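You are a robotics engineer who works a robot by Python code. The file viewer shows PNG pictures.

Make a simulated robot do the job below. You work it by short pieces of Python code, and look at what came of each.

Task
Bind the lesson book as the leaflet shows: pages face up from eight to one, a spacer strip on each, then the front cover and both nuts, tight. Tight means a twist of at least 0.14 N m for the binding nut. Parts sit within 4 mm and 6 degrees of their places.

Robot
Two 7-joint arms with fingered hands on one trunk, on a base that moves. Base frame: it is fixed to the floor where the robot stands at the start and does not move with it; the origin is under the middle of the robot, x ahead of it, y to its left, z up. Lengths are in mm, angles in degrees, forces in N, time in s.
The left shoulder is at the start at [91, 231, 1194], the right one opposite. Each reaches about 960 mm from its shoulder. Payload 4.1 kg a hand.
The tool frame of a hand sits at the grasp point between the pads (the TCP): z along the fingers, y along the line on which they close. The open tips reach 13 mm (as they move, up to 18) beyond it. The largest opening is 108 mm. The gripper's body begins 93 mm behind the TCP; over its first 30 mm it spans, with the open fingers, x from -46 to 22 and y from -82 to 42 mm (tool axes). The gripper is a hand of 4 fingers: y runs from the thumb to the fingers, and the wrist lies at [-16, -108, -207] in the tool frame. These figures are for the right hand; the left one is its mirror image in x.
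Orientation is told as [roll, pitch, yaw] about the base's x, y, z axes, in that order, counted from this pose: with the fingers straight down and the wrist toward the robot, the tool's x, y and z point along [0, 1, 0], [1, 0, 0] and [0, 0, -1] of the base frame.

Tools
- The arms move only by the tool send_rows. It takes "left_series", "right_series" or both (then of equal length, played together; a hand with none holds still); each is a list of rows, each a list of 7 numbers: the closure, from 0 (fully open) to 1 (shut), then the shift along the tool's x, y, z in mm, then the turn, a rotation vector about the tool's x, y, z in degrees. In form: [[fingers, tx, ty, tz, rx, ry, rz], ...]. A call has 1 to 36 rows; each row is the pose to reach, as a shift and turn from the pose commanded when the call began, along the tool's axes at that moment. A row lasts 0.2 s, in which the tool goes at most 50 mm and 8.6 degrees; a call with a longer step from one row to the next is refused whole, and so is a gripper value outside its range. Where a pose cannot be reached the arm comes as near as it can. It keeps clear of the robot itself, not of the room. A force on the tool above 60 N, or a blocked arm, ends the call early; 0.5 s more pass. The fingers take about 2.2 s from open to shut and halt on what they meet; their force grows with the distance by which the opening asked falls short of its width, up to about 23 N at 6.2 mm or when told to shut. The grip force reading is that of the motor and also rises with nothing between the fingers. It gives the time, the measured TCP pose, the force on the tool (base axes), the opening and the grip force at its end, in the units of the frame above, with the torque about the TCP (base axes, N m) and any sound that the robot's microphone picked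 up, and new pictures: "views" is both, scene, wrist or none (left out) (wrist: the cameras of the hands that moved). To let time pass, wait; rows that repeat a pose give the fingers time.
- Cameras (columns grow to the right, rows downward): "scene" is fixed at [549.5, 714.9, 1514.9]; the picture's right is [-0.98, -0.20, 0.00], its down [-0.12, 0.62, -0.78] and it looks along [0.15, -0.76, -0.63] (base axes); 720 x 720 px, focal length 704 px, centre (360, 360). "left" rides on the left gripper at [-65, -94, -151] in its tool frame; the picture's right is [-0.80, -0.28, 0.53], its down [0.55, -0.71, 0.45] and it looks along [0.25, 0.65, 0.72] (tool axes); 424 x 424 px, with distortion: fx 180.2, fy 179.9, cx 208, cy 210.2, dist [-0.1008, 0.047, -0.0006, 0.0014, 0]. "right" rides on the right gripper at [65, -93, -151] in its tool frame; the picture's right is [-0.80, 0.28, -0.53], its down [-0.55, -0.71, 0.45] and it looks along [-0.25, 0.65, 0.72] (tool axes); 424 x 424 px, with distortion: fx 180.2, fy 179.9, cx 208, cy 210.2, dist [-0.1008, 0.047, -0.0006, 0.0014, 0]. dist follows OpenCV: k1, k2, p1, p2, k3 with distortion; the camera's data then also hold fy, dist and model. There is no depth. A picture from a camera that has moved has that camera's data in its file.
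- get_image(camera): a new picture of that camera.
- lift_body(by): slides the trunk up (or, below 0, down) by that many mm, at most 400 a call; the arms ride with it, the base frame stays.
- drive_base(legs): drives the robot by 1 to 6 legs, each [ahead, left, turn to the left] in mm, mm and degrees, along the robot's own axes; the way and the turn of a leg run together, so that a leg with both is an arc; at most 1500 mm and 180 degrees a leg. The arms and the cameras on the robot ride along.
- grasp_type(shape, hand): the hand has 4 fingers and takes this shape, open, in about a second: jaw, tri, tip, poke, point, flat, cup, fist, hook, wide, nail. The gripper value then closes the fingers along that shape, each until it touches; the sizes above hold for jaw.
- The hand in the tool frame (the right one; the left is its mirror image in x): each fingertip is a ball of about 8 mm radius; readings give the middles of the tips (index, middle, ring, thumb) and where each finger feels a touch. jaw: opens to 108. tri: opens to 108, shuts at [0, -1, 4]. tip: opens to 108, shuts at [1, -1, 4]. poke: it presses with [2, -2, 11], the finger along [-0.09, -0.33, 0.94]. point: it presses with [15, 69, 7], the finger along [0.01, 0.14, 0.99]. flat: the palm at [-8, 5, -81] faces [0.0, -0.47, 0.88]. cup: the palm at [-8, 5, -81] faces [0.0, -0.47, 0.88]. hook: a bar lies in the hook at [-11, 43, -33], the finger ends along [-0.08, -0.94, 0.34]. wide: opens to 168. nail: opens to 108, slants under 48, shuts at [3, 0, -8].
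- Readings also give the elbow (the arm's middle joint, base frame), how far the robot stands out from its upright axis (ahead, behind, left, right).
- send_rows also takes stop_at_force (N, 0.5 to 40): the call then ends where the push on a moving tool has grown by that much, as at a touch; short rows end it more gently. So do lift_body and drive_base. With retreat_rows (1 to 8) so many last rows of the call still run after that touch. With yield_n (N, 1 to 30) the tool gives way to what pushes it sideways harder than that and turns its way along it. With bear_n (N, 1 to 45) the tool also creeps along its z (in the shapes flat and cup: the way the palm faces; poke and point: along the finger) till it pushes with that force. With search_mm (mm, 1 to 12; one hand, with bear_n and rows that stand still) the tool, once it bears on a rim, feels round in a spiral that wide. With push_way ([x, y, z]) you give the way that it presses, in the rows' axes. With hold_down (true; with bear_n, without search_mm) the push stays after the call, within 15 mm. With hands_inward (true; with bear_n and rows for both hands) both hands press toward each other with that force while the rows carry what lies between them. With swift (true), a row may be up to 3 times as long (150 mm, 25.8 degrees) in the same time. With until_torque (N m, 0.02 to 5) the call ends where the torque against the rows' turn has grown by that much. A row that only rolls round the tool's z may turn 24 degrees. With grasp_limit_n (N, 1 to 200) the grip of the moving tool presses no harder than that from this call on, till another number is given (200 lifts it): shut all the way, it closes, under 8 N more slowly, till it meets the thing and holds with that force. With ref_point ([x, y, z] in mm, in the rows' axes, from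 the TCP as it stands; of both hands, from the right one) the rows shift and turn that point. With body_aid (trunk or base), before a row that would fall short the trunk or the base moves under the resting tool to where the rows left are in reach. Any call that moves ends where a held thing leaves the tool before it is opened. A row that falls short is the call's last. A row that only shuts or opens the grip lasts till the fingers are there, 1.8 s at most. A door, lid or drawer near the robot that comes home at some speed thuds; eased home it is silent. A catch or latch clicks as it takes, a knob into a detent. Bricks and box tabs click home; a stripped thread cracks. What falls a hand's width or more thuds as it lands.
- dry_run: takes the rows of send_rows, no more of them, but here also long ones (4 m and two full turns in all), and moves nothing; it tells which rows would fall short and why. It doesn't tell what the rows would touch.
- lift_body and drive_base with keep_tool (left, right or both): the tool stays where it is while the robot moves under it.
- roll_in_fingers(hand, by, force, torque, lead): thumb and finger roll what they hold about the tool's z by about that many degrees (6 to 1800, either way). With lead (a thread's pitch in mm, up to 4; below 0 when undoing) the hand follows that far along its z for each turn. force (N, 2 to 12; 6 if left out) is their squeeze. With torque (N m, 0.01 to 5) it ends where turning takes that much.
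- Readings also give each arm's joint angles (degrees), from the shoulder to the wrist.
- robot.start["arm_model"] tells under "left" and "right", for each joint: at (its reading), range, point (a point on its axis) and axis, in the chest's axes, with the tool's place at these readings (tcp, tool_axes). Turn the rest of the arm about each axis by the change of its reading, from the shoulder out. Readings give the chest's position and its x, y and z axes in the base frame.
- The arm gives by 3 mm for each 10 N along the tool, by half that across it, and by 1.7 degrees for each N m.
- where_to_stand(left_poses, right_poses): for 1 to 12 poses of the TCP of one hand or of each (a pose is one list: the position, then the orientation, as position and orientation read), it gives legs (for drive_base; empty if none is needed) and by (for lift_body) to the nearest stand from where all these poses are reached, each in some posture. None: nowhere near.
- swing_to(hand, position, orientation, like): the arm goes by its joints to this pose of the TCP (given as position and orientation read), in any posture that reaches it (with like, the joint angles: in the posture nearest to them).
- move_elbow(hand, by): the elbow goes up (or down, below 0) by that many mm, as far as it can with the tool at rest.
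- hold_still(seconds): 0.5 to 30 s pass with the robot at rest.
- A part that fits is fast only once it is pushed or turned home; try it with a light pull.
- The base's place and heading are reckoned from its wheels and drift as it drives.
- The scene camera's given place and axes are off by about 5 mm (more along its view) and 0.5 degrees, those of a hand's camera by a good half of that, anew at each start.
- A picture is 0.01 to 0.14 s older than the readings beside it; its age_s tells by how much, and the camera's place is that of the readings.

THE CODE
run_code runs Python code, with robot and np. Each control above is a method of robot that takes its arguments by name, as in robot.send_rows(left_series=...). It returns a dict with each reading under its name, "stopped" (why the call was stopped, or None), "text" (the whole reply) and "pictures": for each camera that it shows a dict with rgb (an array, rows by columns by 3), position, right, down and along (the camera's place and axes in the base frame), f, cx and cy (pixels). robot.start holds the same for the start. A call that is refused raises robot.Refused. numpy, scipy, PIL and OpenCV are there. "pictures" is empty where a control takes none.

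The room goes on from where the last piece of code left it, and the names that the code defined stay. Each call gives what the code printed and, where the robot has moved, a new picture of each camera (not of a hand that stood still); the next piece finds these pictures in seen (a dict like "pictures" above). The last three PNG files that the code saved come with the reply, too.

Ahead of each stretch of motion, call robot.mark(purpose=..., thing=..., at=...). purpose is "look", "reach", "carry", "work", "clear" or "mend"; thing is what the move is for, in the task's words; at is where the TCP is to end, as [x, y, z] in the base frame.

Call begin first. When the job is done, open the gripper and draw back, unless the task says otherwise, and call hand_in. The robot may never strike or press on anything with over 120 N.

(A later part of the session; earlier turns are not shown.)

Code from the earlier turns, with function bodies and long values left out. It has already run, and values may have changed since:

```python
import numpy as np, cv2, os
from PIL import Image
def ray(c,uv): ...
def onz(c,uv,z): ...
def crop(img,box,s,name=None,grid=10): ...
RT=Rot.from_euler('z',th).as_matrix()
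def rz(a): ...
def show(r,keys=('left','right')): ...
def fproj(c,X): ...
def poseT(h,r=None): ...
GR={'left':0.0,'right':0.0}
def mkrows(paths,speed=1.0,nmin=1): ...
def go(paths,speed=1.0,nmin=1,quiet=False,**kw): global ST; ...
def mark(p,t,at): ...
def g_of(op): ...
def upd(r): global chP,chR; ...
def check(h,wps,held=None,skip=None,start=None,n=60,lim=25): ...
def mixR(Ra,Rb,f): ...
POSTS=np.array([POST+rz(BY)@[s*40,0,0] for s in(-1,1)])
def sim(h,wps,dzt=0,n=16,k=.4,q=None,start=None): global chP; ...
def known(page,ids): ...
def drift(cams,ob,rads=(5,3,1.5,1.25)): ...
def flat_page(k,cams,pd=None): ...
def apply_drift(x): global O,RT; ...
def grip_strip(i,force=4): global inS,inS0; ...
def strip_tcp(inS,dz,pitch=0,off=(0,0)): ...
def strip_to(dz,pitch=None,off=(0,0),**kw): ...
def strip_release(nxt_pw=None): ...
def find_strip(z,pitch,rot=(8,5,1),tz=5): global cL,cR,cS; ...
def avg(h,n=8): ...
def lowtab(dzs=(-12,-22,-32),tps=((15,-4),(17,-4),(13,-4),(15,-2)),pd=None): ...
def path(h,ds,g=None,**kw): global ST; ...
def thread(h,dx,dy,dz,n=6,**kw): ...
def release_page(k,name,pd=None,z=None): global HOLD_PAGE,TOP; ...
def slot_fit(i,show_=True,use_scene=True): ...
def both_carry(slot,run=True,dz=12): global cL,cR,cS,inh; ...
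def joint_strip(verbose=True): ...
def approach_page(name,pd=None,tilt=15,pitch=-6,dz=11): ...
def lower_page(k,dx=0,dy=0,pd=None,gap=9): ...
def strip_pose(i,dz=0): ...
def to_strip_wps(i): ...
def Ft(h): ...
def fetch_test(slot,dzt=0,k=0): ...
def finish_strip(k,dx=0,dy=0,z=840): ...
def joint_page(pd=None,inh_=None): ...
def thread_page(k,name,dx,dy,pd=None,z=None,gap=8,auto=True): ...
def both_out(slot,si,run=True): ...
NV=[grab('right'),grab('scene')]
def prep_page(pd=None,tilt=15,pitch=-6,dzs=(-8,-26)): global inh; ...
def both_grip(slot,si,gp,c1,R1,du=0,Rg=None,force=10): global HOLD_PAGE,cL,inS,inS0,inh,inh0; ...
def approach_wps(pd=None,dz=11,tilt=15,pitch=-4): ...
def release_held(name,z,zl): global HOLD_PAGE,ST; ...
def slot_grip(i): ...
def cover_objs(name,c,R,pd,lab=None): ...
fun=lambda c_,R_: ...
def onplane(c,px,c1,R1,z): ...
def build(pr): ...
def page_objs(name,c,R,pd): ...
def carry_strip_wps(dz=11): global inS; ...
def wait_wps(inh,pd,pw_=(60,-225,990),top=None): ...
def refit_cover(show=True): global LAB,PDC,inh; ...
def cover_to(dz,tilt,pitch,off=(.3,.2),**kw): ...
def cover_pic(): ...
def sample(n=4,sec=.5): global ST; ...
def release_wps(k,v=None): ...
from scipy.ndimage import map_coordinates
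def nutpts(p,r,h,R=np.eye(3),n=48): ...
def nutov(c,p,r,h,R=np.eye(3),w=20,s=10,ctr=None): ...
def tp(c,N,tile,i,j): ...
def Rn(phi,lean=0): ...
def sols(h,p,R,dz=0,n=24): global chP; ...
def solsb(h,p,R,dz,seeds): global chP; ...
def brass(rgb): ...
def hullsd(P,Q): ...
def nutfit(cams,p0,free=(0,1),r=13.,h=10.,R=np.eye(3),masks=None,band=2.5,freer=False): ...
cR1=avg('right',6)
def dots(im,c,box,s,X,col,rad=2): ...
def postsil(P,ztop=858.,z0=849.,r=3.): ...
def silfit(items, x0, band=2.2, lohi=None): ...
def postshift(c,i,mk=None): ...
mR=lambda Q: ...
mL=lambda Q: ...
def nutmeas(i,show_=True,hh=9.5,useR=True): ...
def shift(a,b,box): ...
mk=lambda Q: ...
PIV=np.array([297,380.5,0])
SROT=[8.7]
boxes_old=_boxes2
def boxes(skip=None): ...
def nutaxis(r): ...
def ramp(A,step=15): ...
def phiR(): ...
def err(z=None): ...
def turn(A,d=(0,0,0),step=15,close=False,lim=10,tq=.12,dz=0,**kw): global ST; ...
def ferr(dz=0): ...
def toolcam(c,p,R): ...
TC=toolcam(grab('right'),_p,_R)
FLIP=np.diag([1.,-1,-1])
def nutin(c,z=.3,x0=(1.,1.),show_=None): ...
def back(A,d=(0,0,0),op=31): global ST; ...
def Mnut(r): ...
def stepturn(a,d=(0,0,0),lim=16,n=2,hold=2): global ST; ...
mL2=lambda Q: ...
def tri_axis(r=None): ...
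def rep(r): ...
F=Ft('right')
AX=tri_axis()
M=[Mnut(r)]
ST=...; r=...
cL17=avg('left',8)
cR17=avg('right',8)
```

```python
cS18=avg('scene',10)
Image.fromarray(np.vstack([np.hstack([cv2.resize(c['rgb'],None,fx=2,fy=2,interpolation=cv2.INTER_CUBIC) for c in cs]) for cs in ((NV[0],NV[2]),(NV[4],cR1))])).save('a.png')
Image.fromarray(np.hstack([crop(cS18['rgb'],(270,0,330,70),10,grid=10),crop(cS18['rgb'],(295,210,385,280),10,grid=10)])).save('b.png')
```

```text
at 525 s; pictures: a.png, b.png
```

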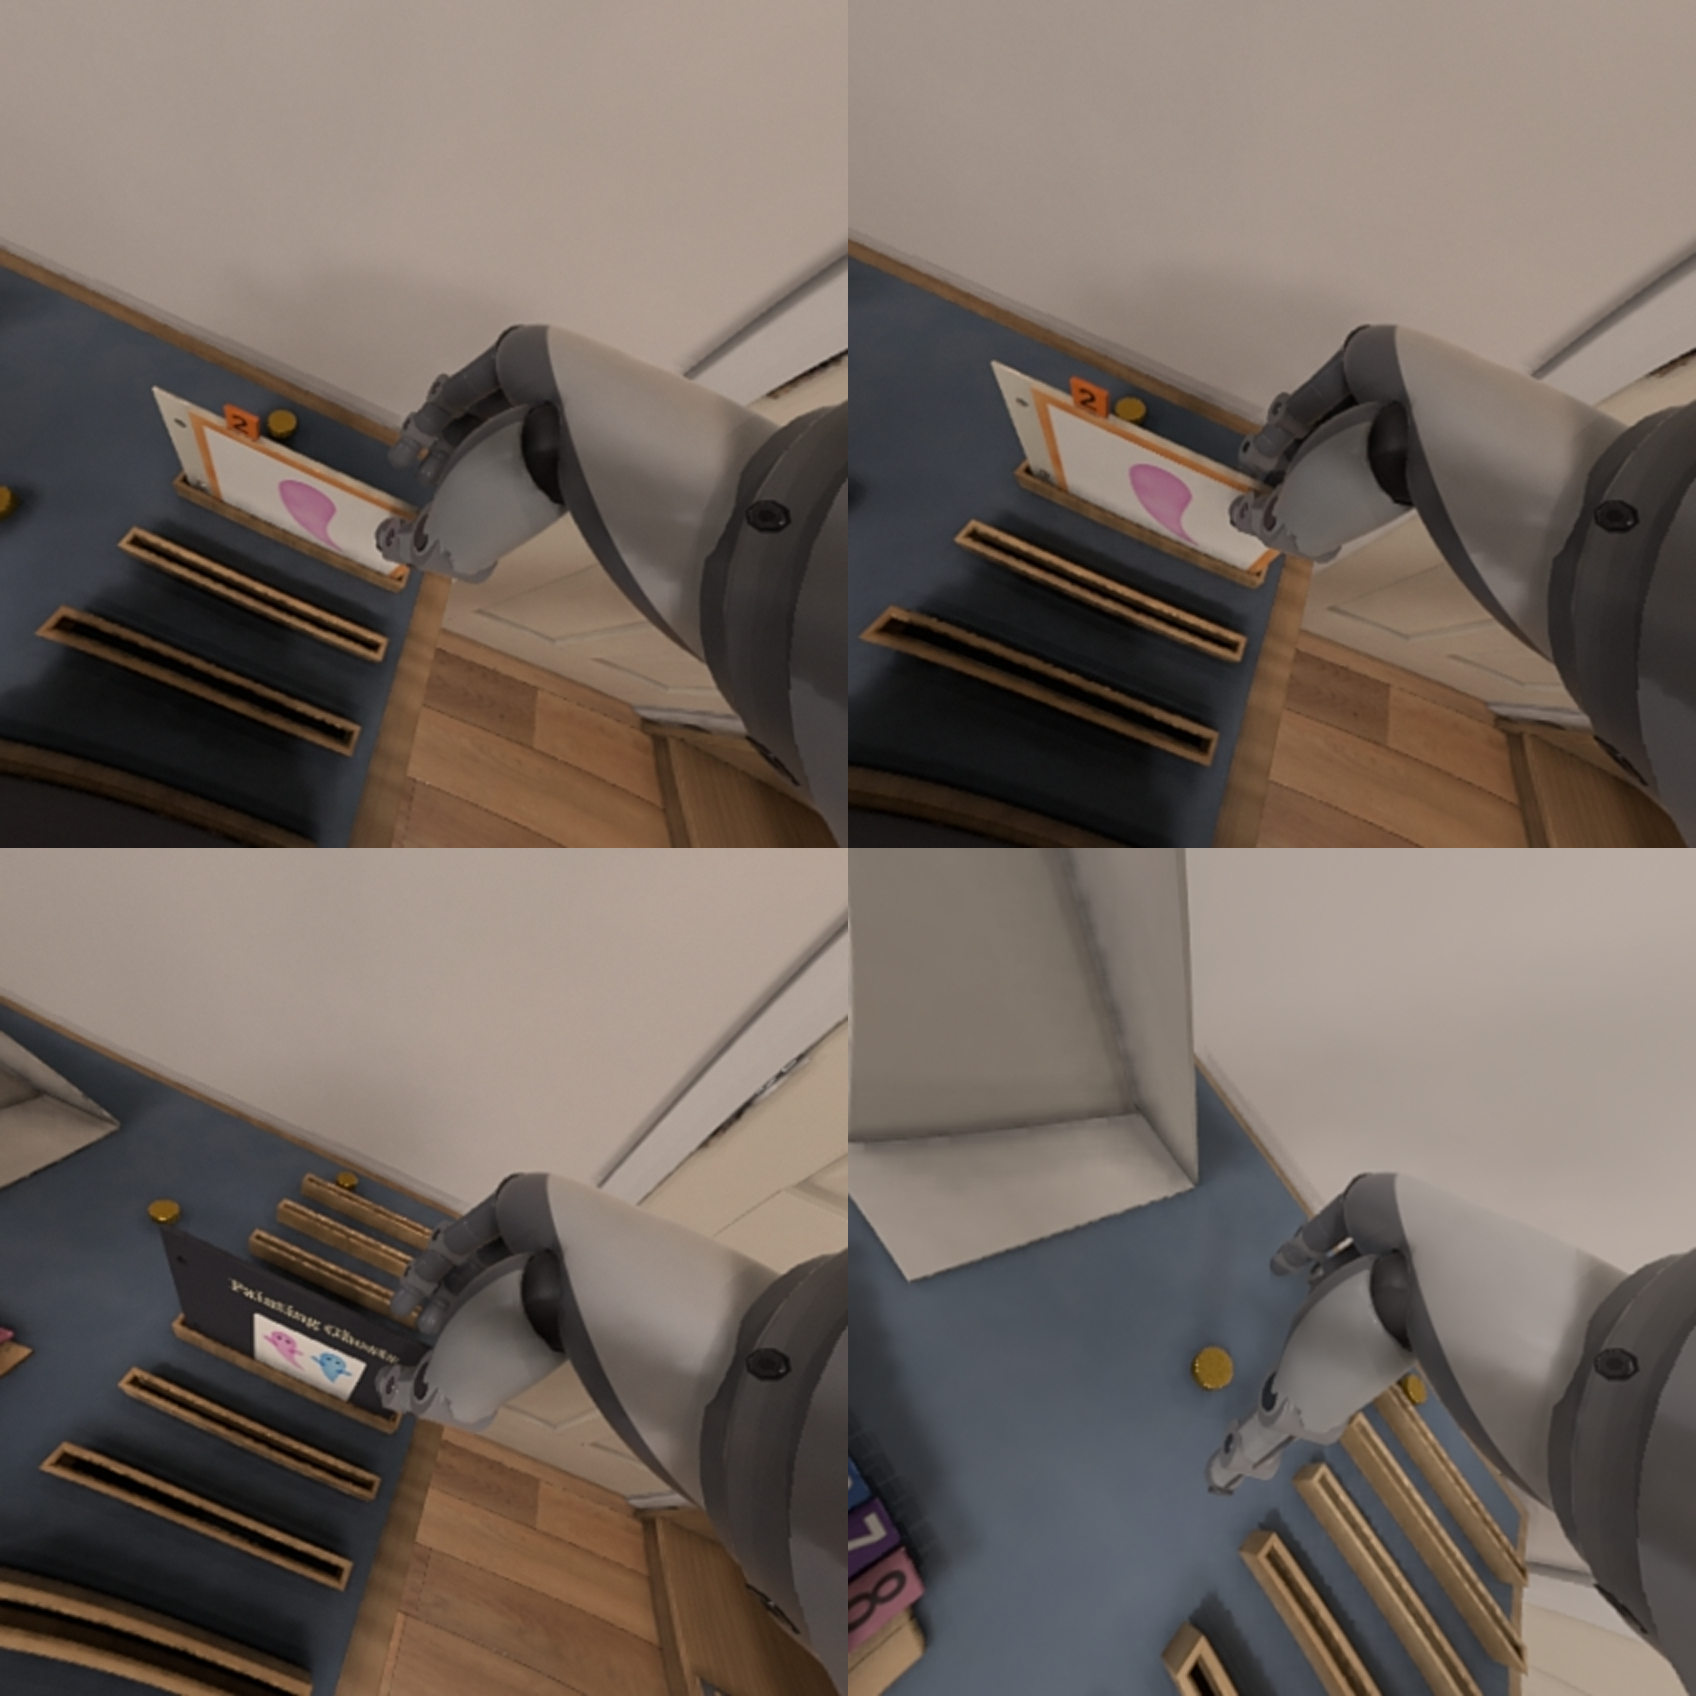

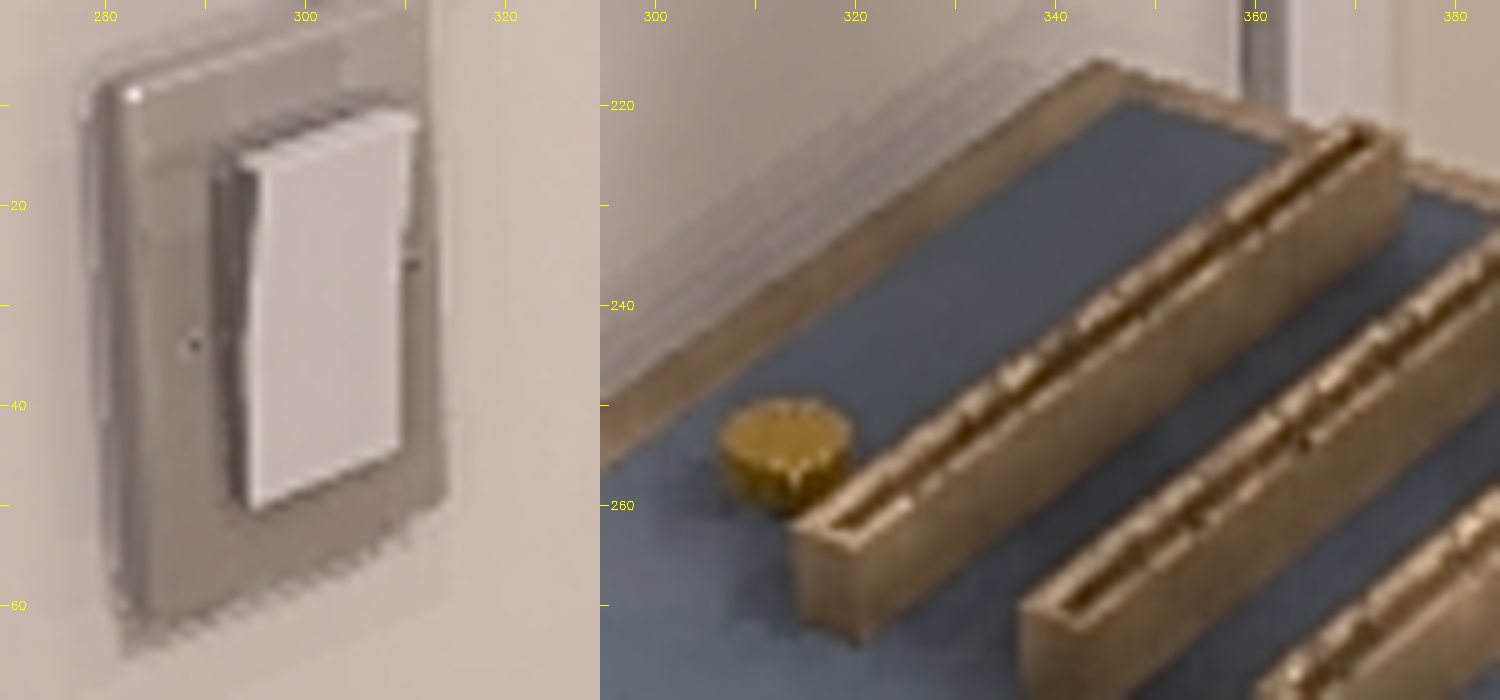

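```python
Image.fromarray(np.hstack([crop(NV[0]['rgb'],(335,135,415,195),8,grid=10),crop(NV[4]['rgb'],(290,115,370,175),8,grid=10),crop(cS18['rgb'],(345,150,385,210),8,grid=10)])).save('a.png')
def edge_pts(c,p0,p1,n=12,w=5):
    g=c['rgb'].astype(float).mean(2); p0,p1=np.array(p0,float),np.array(p1,float); t=(p1-p0)/np.linalg.norm(p1-p0); nrm=np.array([-t[1],t[0]]); out=[]
    for f in np.linspace(0,1,n):
        s=np.arange(-w,w,.1); P=p0+(p1-p0)*f+s[:,None]*nrm; y=np.mean([map_coordinates(g,[P[:,1]+k*t[1],P[:,0]+k*t[0]],order=1) for k in(-1,0,1)],0); j=np.argmin(np.gradient(cv2.GaussianBlur(y[None],(0,0),4)[0])); out.append(P[j])
    return np.array(out)
E=[(NV[0],edge_pts(NV[0],(348,184),(415,132))),(NV[2],edge_pts(NV[2],(348,184),(415,132))),(NV[4],edge_pts(NV[4],(304,161),(400,54))),(cS18,edge_pts(cS18,(358.5,210),(359,130)))]
A=[];b=[]
for c,P in E:
    d=np.array([ray(c,q) for q in P]); a=np.arctan2(d[:,1],d[:,0]); print(np.degrees(a).round(2)); a=np.median(a); n=np.array([-np.sin(a),np.cos(a)]); A.append(n); b.append(n@c['position'][:2])
X=np.linalg.lstsq(np.array(A),np.array(b),rcond=None)[0]; print('wall point',X,np.array(A)@X-b)
for nm,px,z in (('rack far top',(313.9,261.8),826),('rack near top',(320,264),826),('rack near foot',(320.7,273.8),804),('nut top',(313,253.2),814.3),('table corner',(344.5,215.3),803),('table edge',(296,248.3),803)): print(nm,onz(cS18,np.array(px),z))
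```

```text
[-35.36 -35.38 -35.41 -35.38 -35.41 -35.39 -35.39 -35.39 -35.38 -35.39 -35.4  -35.38]
[-35.88 -35.92 -35.9  -35.9  -35.92 -35.9  -35.92 -35.9  -35.94 -35.93 -35.92 -35.92]
[-22.79 -22.8  -22.81 -22.84 -22.82 -22.82 -22.84 -22.84 -22.85 -22.85 -22.86 -22.87]
[-56.5  -56.5  -56.5  -56.49 -56.5  -56.49 -56.49 -56.49 -56.49 -56.49 -56.49 -56.48]
wall point [ 462.79 -572.46] [ 0.34 -1.5   0.73  0.48]
rack far top [ 349.02 -250.54  826.  ]
rack near top [ 334.89 -250.53  826.  ]
rack near foot [ 334.89 -251.54  804.  ]
nut top [ 381.23 -290.59  814.3 ]
table corner [ 430.79 -470.95  803.  ]
table edge [ 432.47 -302.26  803.  ]
at 525 s; pictures: a.png
```

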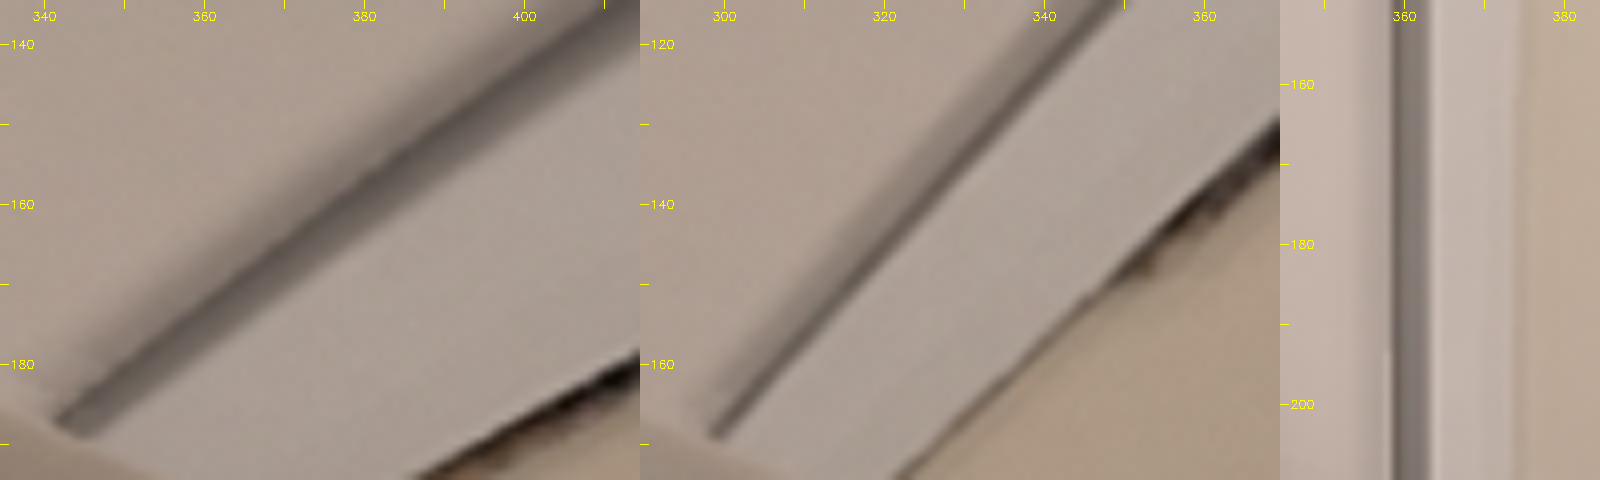

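```python
def boxes(skip=None):
    B=boxes_old(skip); Q=rz(SROT[0])
    for k in ('board','fin'):
        c_,R_,h_=B[k]; B[k]=(PIV+Q@(c_-PIV),Q@R_,h_)
    B['wall']=(np.array([560,0,1000.]),np.eye(3),np.array([100,2000,1000.])); c_,R_,h_=B['rack8']; B['rack8']=(np.array([345,-351,815.]),R_,np.array([8,101,11.]))
    return B
N2=np.array([382.3,-290.8,804.]); ATRI=np.array([1.0,1.5,0.]); g33=float(g_of(34))
p,R=poseT('right')
for ph in (25,32):
    R2n=Rn(ph); t2=N2-R2n@ATRI
    w=[(p+[0,0,22],R,g33),([110,-90,898],mixR(R,R2n,.3),g33),([290,-235,885],R2n,g33),(t2+[-3,0,48],R2n,g33),(t2+[0,0,11],R2n,g33)]
    print(ph); check('right',w,lim=30); sim('right',w,n=5); print(robot.dry_run(**mkrows({'right':w}))['text'][:500])
```

```text
25
clear: {('hand', 'stack'): (-0.9, np.float64(0.0), 1), ('hand', 'postF'): (-9.7, np.float64(0.0), 0), ('hand', 'rack8'): (13.7, np.float64(1.0), 11), ('hand', 'wall'): (22.1, np.float64(1.0), 7), ('hand', 'table'): (-1.9, np.float64(1.0), 0)}
[ 37.  -6. 877.] [  72.   46. -105.  128.   21.  -77.  114.] 0.0 16 {}
[ 90. -68. 897.] [  72.   61. -104.  128.   19.  -59.   99.] 0.0 16 {}
[ 191. -161.  895.] [  75.   73. -110.  114.   28.  -24.   71.] 0.0 30 {}
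[ 301. -243.  883.] [  92.   62. -147.   84.   45.   21.   55.] 0.0 0 {}
[ 383. -293.  815.] [  70.   50. -140.   39.   33.   44.   73.] 0.0 7 {}
every row is in reach
right fingertips at the last pose, as now bent (base frame): [[890.0, -410.0, 811.0], [897.0, -433.0, 813.0], [897.0, -456.0, 887.0], [872.0, -442.0, 814.0]]
32
clear: {('hand', 'stack'): (-0.9, np.float64(0.0), 1), ('hand', 'postF'): (-9.7, np.float64(0.0), 0), ('hand', 'rack8'): (11.1, np.float64(1.0), 11), ('hand', 'wall'): (21.1, np.float64(1.0), 7), ('hand', 'table'): (-1.9, np.float64(1.0), 0)}
[ 37.  -6. 877.] [  72.   46. -105.  128.   21.  -77.  114.] 0.0 16 {}
[ 90. -69. 897.] [  72.   61. -104.  129.   20.  -60.  100.] 0.0 15 {}
[ 192. -162.  895.] [  73.   73. -108.  115.   27.  -28.   76.] 0.0 29 {}
[ 302. -243.  883.] [  92.   64. -142.   88.   51.   12.   53.] 0.0 5 {}
[ 382. -293.  815.] [  74.   52. -142.   49.   38.   35.   72.] 0.0 5 {}
every row is in reach
right fingertips at the last pose, as now bent (base frame): [[892.0, -411.0, 811.0], [896.0, -435.0, 813.0], [894.0, -458.0, 887.0], [871.0, -441.0, 814.0]]
at 525 s; pictures: scene
```

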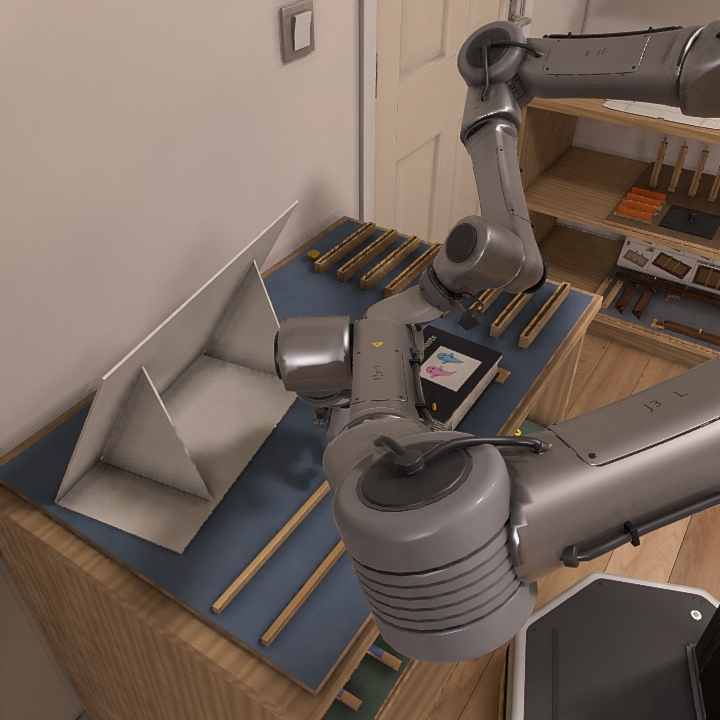

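```python
R2n=Rn(33); t2=N2-R2n@ATRI
mark('clear','binding nut 1',p+[0,0,22])
r=robot.send_rows(right_series=[[g33,0,0,0,0,0,0]],grasp_limit_n=10); ST={**ST,**r}; GR['right']=g33; show(r,('right',)); print(r.get('right_touch'))
p,R=poseT('right')
w=[(p+[0,0,22],R,g33),([110,-92,900],mixR(R,R2n,.3),g33),([290,-235,885],R2n,g33),(t2+[-2,0,46],R2n,g33)]
mark('reach','binding nut 2',t2+[0,0,11])
r=go({'right':w},speed=.85); upd(r); show(r,('left',)); print(r['right_fingertips'],r['right_elbow'])
cR19=avg('right',10); cL19=avg('left',12)
Image.fromarray(np.hstack([crop(cR19['rgb'],(130,170,290,330),5,grid=10),crop(cL19['rgb'],(150,40,310,200),5,grid=10)])).save('a.png')
```

```text
t 526.8 stopped: None
right T [ 37.57  -5.74 861.7 ] ori [0.4, 0.2, 2.9] F [0.0, 0.4, -0.3] M [0.02, 0.0, 0.0] open 36.5 gf 0.0 q [72.7, 44.9, -107.1, 127.5, 20.2, -76.4, 116.4]
[[5.6, 28.1, 12.5], None, None, None]
t 530.6 stopped: None
right T [ 380.76 -292.73  849.7 ] ori [0.1, -0.4, 35.3] F [-0.2, -0.1, 0.1] M [-0.01, -0.01, 0.03] open 33.6 gf 0.0 q [76.1, 59.0, -134.0, 56.0, 25.6, 30.7, 78.7]
t 530.6 stopped: None
left T [ 25.36 135.59 846.1 ] ori [3.6, 8.6, -90.0] F [-0.5, -0.4, 0.1] M [-0.02, -0.03, 0.0] open 6.1 gf 0.1 q [66.6, 46.0, -85.7, 108.8, 74.9, -44.5, -14.6]
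[[8.3, 24.7, 3.9], [-9.1, 25.7, 3.9], [-27.4, -8.0, -59.1], [-2.3, -25.0, 3.5]] [519.5, -452.8, 1251.0]
at 531 s; pictures: scene, right, a.png
```

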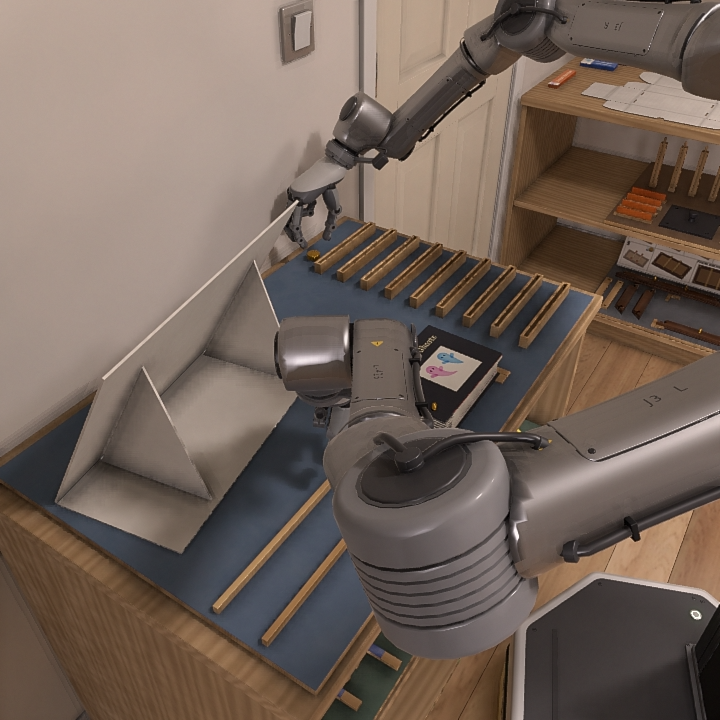

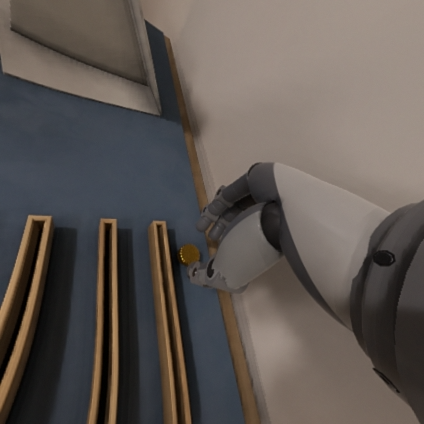

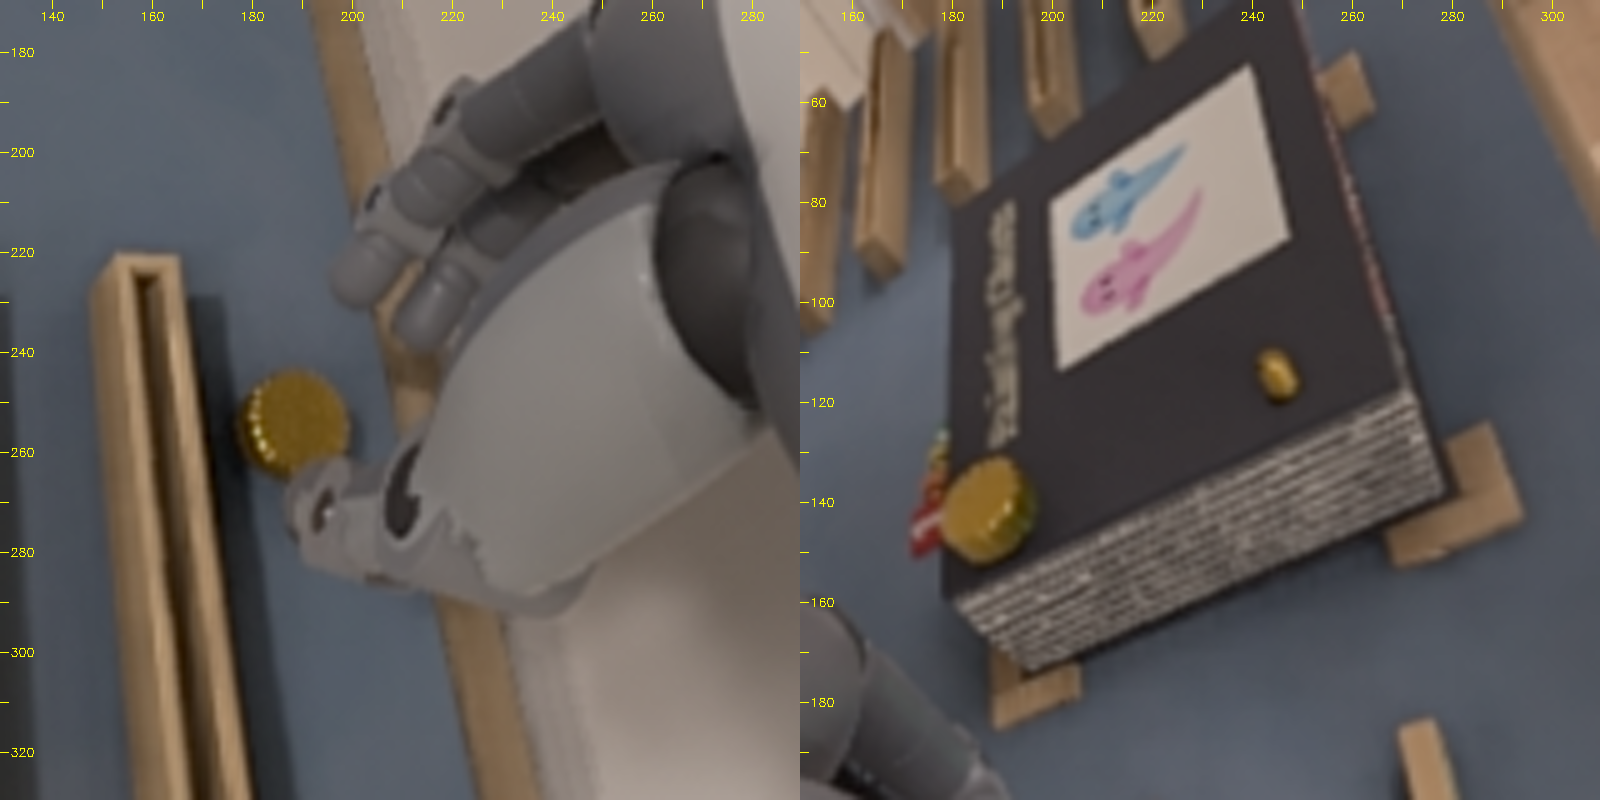

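```python
p,R=poseT('right'); cc={**TC,'rgb':cR19['rgb']}; BIAS=np.array([.8,1.1])
for zm in (802,804):
    xt,e=silfit([(cc,lambda x:fproj(cc,np.vstack(nutpts(np.array([x[0],x[1],p[2]-zm]),12.3,10,FLIP))),lambda Q:(Q[:,1]<259)|(Q[:,0]<184))],[1,1]); print(zm,xt-BIAS,e,p+R@np.r_[xt-BIAS,p[2]-zm])
    if zm==802: x2=xt-BIAS
x2=(x2+xt-BIAS)/2; d=R@np.r_[x2-[0,1.0],0]; print(d)
print('rack far edge',onz(cR19,np.array([171.,262.]),826),onz(cR19,np.array([165.3,221.]),826))
assert np.abs(d).max()<7
tz=np.r_[(p+d)[:2],0]
r=go({'right':[(tz+[0,0,836],R2n,g33),(tz+[0,0,820],R2n,g33)]},speed=.5,nmin=4); print(r.get('right_touch'))
cR20=avg('right',8); p,R=poseT('right'); cc={**TC,'rgb':cR20['rgb']}
xt,e=silfit([(cc,lambda x:fproj(cc,np.vstack(nutpts(np.array([x[0],x[1],p[2]-803]),12.3,10,FLIP))),lambda Q:(Q[:,1]<254)&(Q[:,0]<211))],[1,1]); print(xt-BIAS,e)
Image.fromarray(crop(cR20['rgb'],(160,205,240,285),10,grid=10)).save('a.png')
```

```text
802 [-1.61  1.88] 0.123 [ 383.25 -291.71  802.01]
804 [-1.02  0.79] 0.127 [ 382.16 -292.31  804.  ]
[ 1.28 -0.44  0.  ]
rack far edge [ 353.3  -301.26  826.  ] [ 352.5  -254.67  826.  ]
t 532.3 stopped: None
right T [ 382.69 -293.26  820.3 ] ori [0.0, 0.1, 35.4] F [0.0, 0.4, -0.3] M [-0.01, -0.01, 0.0] open 33.6 gf 0.0 q [69.8, 56.6, -127.4, 49.4, 19.7, 31.8, 81.5]
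None
[-0.84  0.81] 0.142
at 532 s; pictures: scene, right, a.png
```

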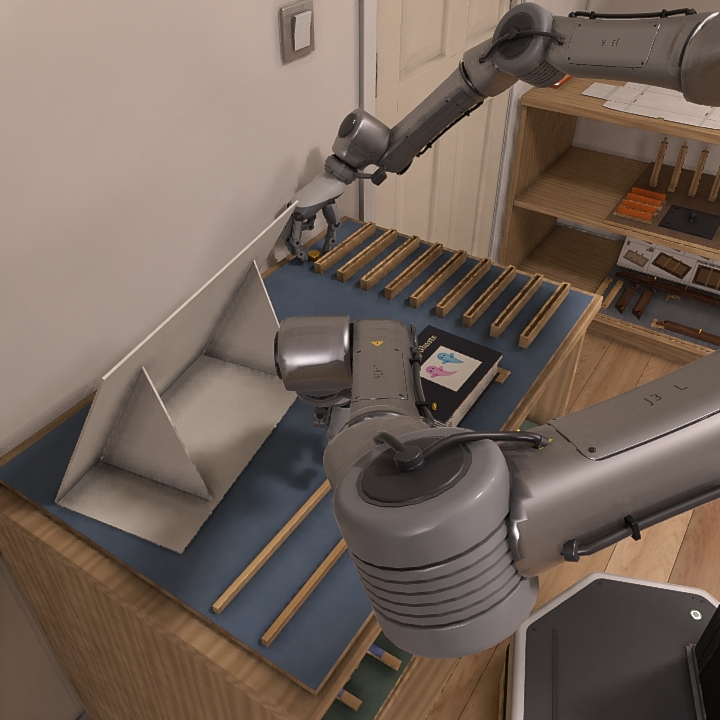

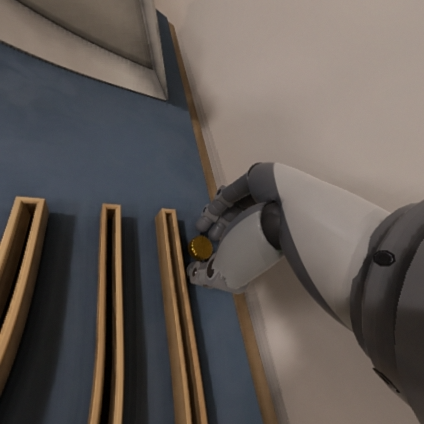

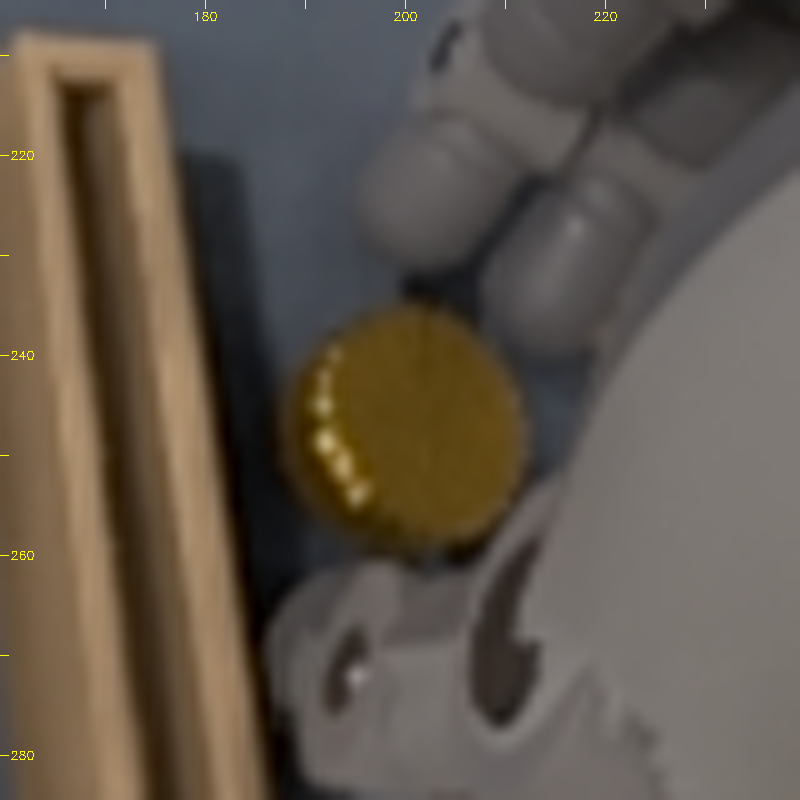

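```python
r=robot.send_rows(right_series=[[g33,-.5,0,z,0,0,0] for z in (1.5,3,4,5,6,7,8)],stop_at_force=2.0); ST={**ST,**r}; show(r,('right',)); print(r.get('right_touch'))
if r['stopped'] or r.get('right_touch'):
    r=robot.send_rows(right_series=[[1.,0,0,0,0,0,0]]*2,grasp_limit_n=6); ST={**ST,**r}; GR['right']=1.; rep(r); print(r['right_fingertips'])
cR21=avg('right',10); cS21=avg('scene',8)
Image.fromarray(np.hstack([crop(cR21['rgb'],(172,214,227,269),12,grid=5),crop(cS21['rgb'],(285,222,340,277),12,grid=5)])).save('a.png')
```

```text
t 534.3 stopped: stopped in row 7 (right hand): the force on the tool changed by as much as was asked; the commanded pose now lies on the row's line, as far along as the tool got
right T [ 382.78 -291.29  815.1 ] ori [0.0, 0.1, 35.4] F [0.1, 0.3, 0.4] M [0.01, 0.03, 0.02] open 33.7 gf 0.1 q [69.1, 56.0, -127.2, 48.5, 20.0, 32.0, 81.2]
None
t 535.6 None phi 33.0 axis [ 382.6 -291.8  815.1] Mz 0.000 Ftool [-0.7  0.3 -0.5] gf 6.2 open 18.7 ax [-0.1 -0.5  0. ] [[7.3, 10.9, 4.5], [-6.2, 11.9, 3.9], None, [-1.7, -12.0, 2.9]] []
[[9.1, 15.6, 4.8], [-8.8, 15.9, 4.0], [-27.2, -7.9, -63.8], [-1.2, -19.1, 3.3]]
at 536 s; pictures: scene, right, a.png
```

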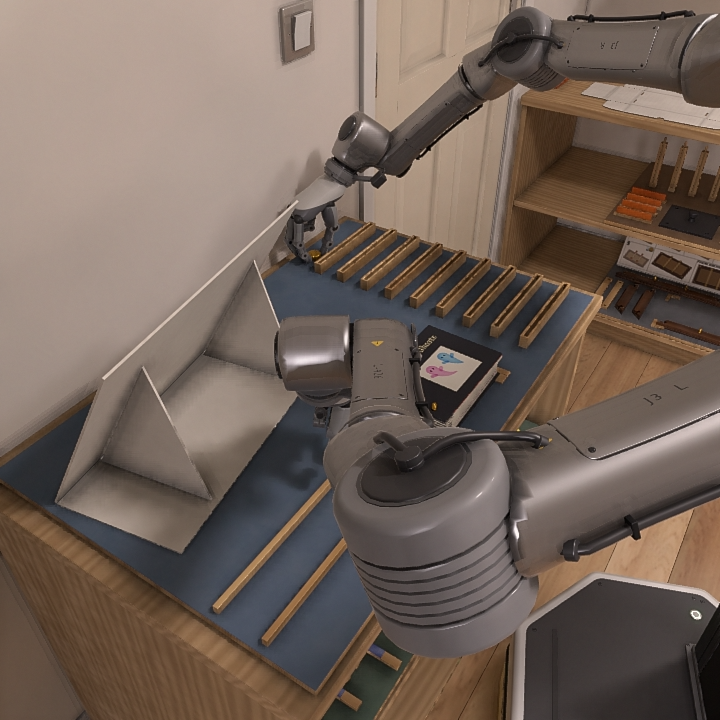

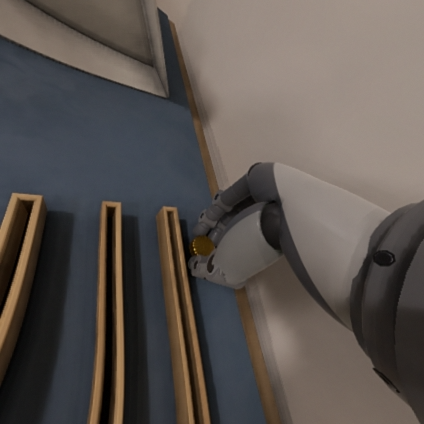

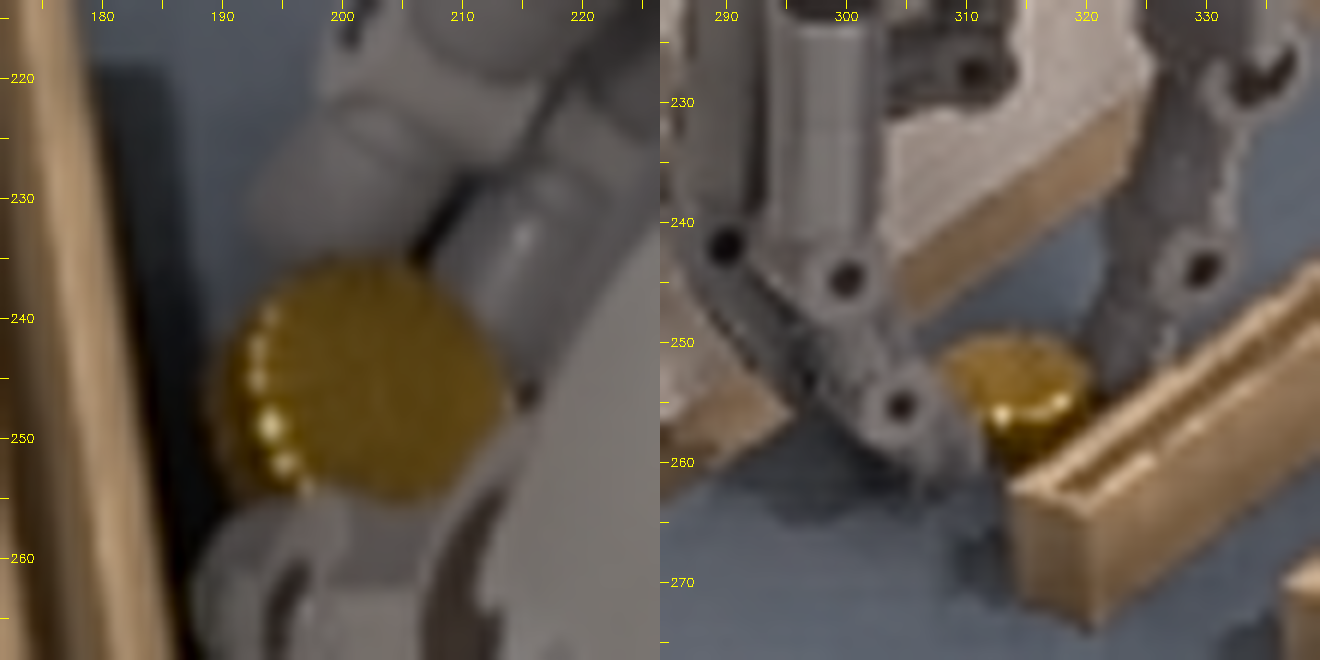

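```python
p,R=poseT('right'); AX=tri_axis(); R3=Rn(55); PN=POSTS[0][:2]+[.3,-.3]
t3=np.r_[PN,881]-R3@np.array(AX)
w=[(p+[-8,0,58],R,1.),([280,-240,890],R,1.),([90,-130,900],mixR(R,R3,.6),1.),(t3+[14,-22,14],R3,1.),(t3,R3,1.)]
check('right',w,start=(p+[0,0,24],R),lim=30); sim('right',w,n=5,start=(p+[0,0,24],R))
mark('carry','binding nut 2',t3)
r=path('right',[[0,0,6],[0,0,14],[0,0,22],[0,0,30]]); print(r.get('right_touch'),r['right_opening'])
tc=r.get('right_touch') or [None]*4
if r['right_opening']>16 and tc[0] and tc[1] and tc[3]:
    r=go({'right':w},speed=.75); upd(r); rep(r); print(r["right joints allow a turn about the tool's z of"])
cR22=avg('right',12); cL22=avg('left',14)
Image.fromarray(np.hstack([crop(cR22['rgb'],(172,214,232,274),13,grid=5),crop(cL22['rgb'],(208,72,268,132),13,grid=5)])).save('a.png')
```

```text
clear: {('hand', 'table'): (22.2, np.float64(0.0), 0), ('hand', 'wall'): (20.5, np.float64(0.0), 7), ('hand', 'rack8'): (17.3, np.float64(0.0), 10), ('hand', 'postN'): (9.8, np.float64(1.0), 1), ('hand', 'stack'): (18.0, np.float64(1.0), 0)}
[ 337. -274.  884.] [  79.   67. -126.   70.    6.   22.   91.] 0.0 21 {}
[ 234. -215.  894.] [  85.   73. -129.   98.   -1.   -0.  100.] 0.0 18 {}
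[ 130. -157.  899.] [  88.   72. -130.  121.    3.  -28.  104.] 0.0 17 {}
[ 35. -87. 899.] [  82.   61. -122.  135.    8.  -57.  111.] 0.0 9 {}
[-41.  -1. 881.] [  77.   41. -114.  136.   15.  -79.  119.] 0.0 8 {}
t 536.9 stopped: None
right T [ 380.69 -292.54  845.8 ] ori [-0.1, 0.0, 35.3] F [-0.4, 0.4, -0.5] M [0.01, -0.01, 0.0] open 17.2 gf 6.6 q [73.0, 59.2, -128.2, 53.7, 17.6, 30.7, 83.3]
[[7.7, 10.2, 4.3], [-5.6, 10.4, 4.7], None, [-1.2, -13.0, 3.3]] 17.2
t 541.8 stopped: None
right T [-41.68  -2.28 879.2 ] ori [0.3, 0.4, 13.8] F [0.2, -0.2, -0.9] M [0.04, 0.0, -0.01] open 17.1 gf 5.9 q [80.9, 40.3, -118.4, 136.3, 15.0, -77.0, 122.8]
t 541.8 None phi 54.6 axis [-41.6  -3.  879.2] Mz -0.010 Ftool [-0.2  0.2  0.9] gf 5.9 open 17.1 ax [-0.7 -0.4  0. ] [[6.6, 11.4, 4.6], [-6.1, 11.9, 5.0], None, [-1.0, -13.3, 3.0]] []
[60.0, -200.0]
at 542 s; pictures: scene, right, a.png
```

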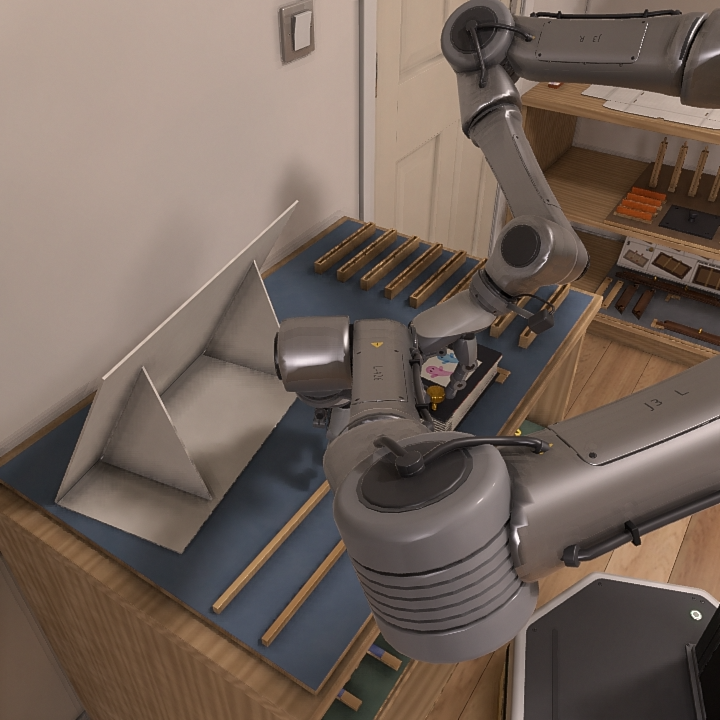

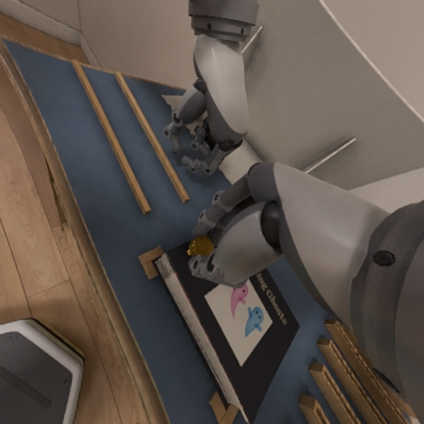

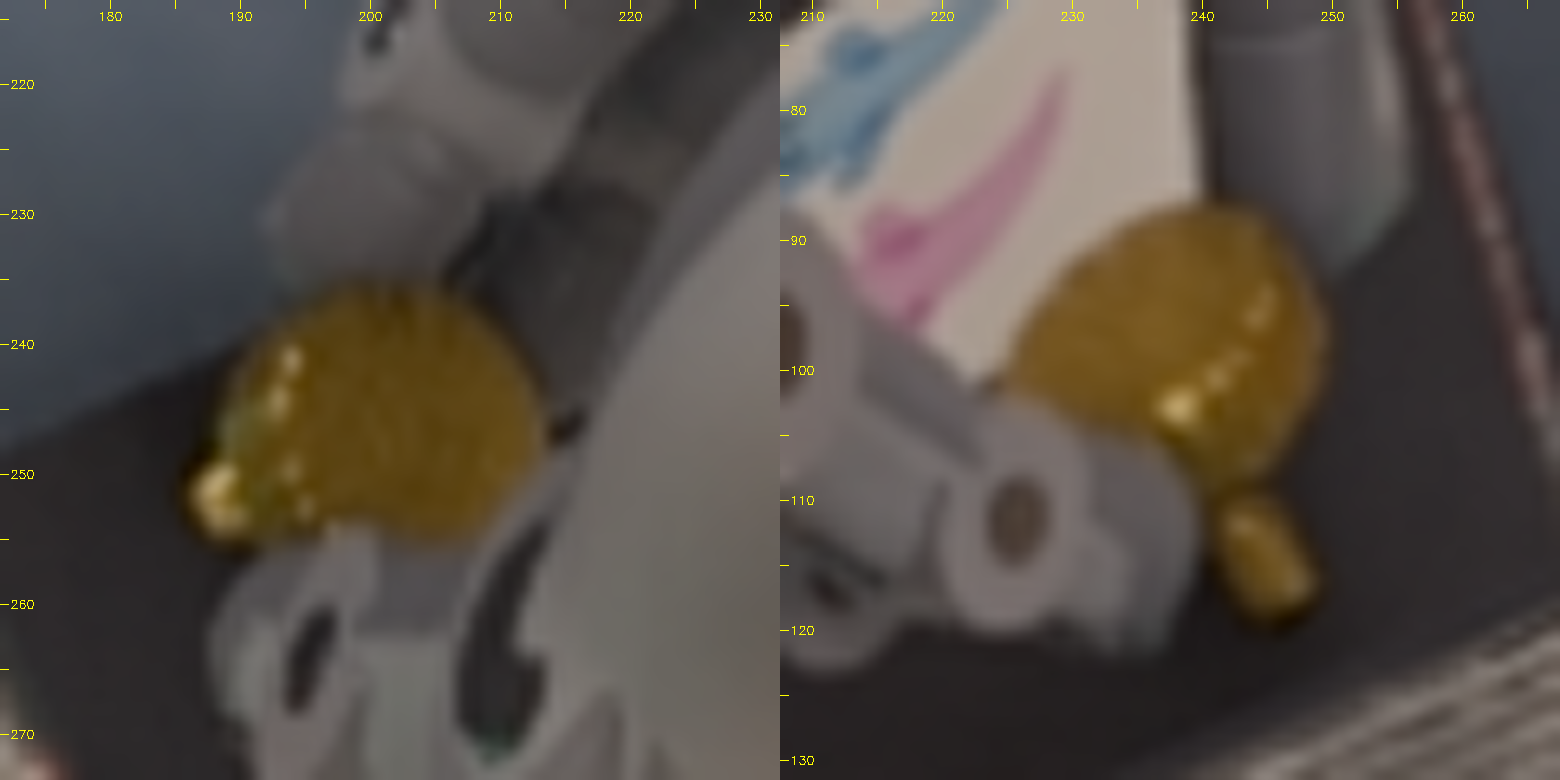

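```python
cS22=avg('scene',14); p,R=poseT('right'); NIN2=np.array([-.5,-.4,12.6]); pn=p+R@NIN2
sLn=postshift(cL19,0)[0][:2]; print('L shift',sLn,postshift(cL22,0,lambda Q:Q[:,1]>112))
sSn=postshift(cS18,0); print('S',sSn, postshift(cS22,0,lambda Q:Q[:,1]>404)); sSn=postshift(cS21,0)[0][:2]; print(sSn)
xR,e=silfit([(cR22,lambda x:fproj(cR22,postsil(POSTS[0],r=3.9))+x[:2],lambda Q:(Q[:,0]<190.5)&(Q[:,1]>247+0*Q[:,0])&~((Q[:,0]>188)&(Q[:,1]<249)))],[0,-1]); print('R',xR,e)
mR2=lambda Q:(Q[:,1]<246)|((Q[:,0]>205)&(Q[:,1]<250))
mL3=lambda Q:(Q[:,1]<107)&~((Q[:,0]<238)&(Q[:,1]>99))
its=[(cR22,lambda x:fproj(cR22,np.vstack(nutpts(pn+x[:3],12.3+x[3],10)))+xR,mR2),(cL22,lambda x:fproj(cL22,np.vstack(nutpts(pn+x[:3],12.3+x[3],10)))+sLn,mL3),(cS22,lambda x:fproj(cS22,np.vstack(nutpts(pn+x[:3],12.3+x[3],10)))+sSn,lambda Q:(Q[:,1]<400)&(Q[:,0]>431))]
for sel in ([0,1],[0,2],[0,1,2]):
    x,e=silfit([its[i] for i in sel],[0,0,0,0]); print(sel,pn+x[:3],x[3].round(2),e,'off',(pn+x[:3]-POSTS[0])[:2])
ims=[]
for c,sft,w_ in ((cR22,xR,20),(cL22,sLn,20),(cS22,sSn,20)):
    xx,yy=np.round(fproj(c,pn[None])[0]).astype(int); box=np.array([xx-w_,yy-w_,xx+w_,yy+w_]); im=crop(c['rgb'],box,15,grid=5); b2=box-np.r_[sft,0,0]
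    lo,hi=nutpts(pn+x[:3],12.3+x[3],10,n=24); dots(im,c,b2,15,lo,(255,0,0)); dots(im,c,b2,15,hi,(0,255,0)); dots(im,c,b2,15,postsil(POSTS[0],r=3.5),(0,255,255),1); ims.append(im)
Image.fromarray(np.hstack(ims)).save('a.png')
```

```text
L shift [0.07 1.17] (array([0.38, 2.07, 1.32]), 0.08)
S (array([-0.13,  1.11,  1.84]), 0.102) (array([-0.18,  0.91,  2.26]), 0.103)
[-0.15  0.94]
R [-2.75 -2.19] 0.208
[0, 1] [-39.91  -5.27 865.66] 0.99 0.175 off [ 2.06 -3.99]
[0, 2] [-41.19  -4.45 869.98] -0.31 0.153 off [ 0.78 -3.16]
[0, 1, 2] [-39.83  -5.27 865.74] 0.98 0.191 off [ 2.15 -3.99]
at 542 s; pictures: a.png
```

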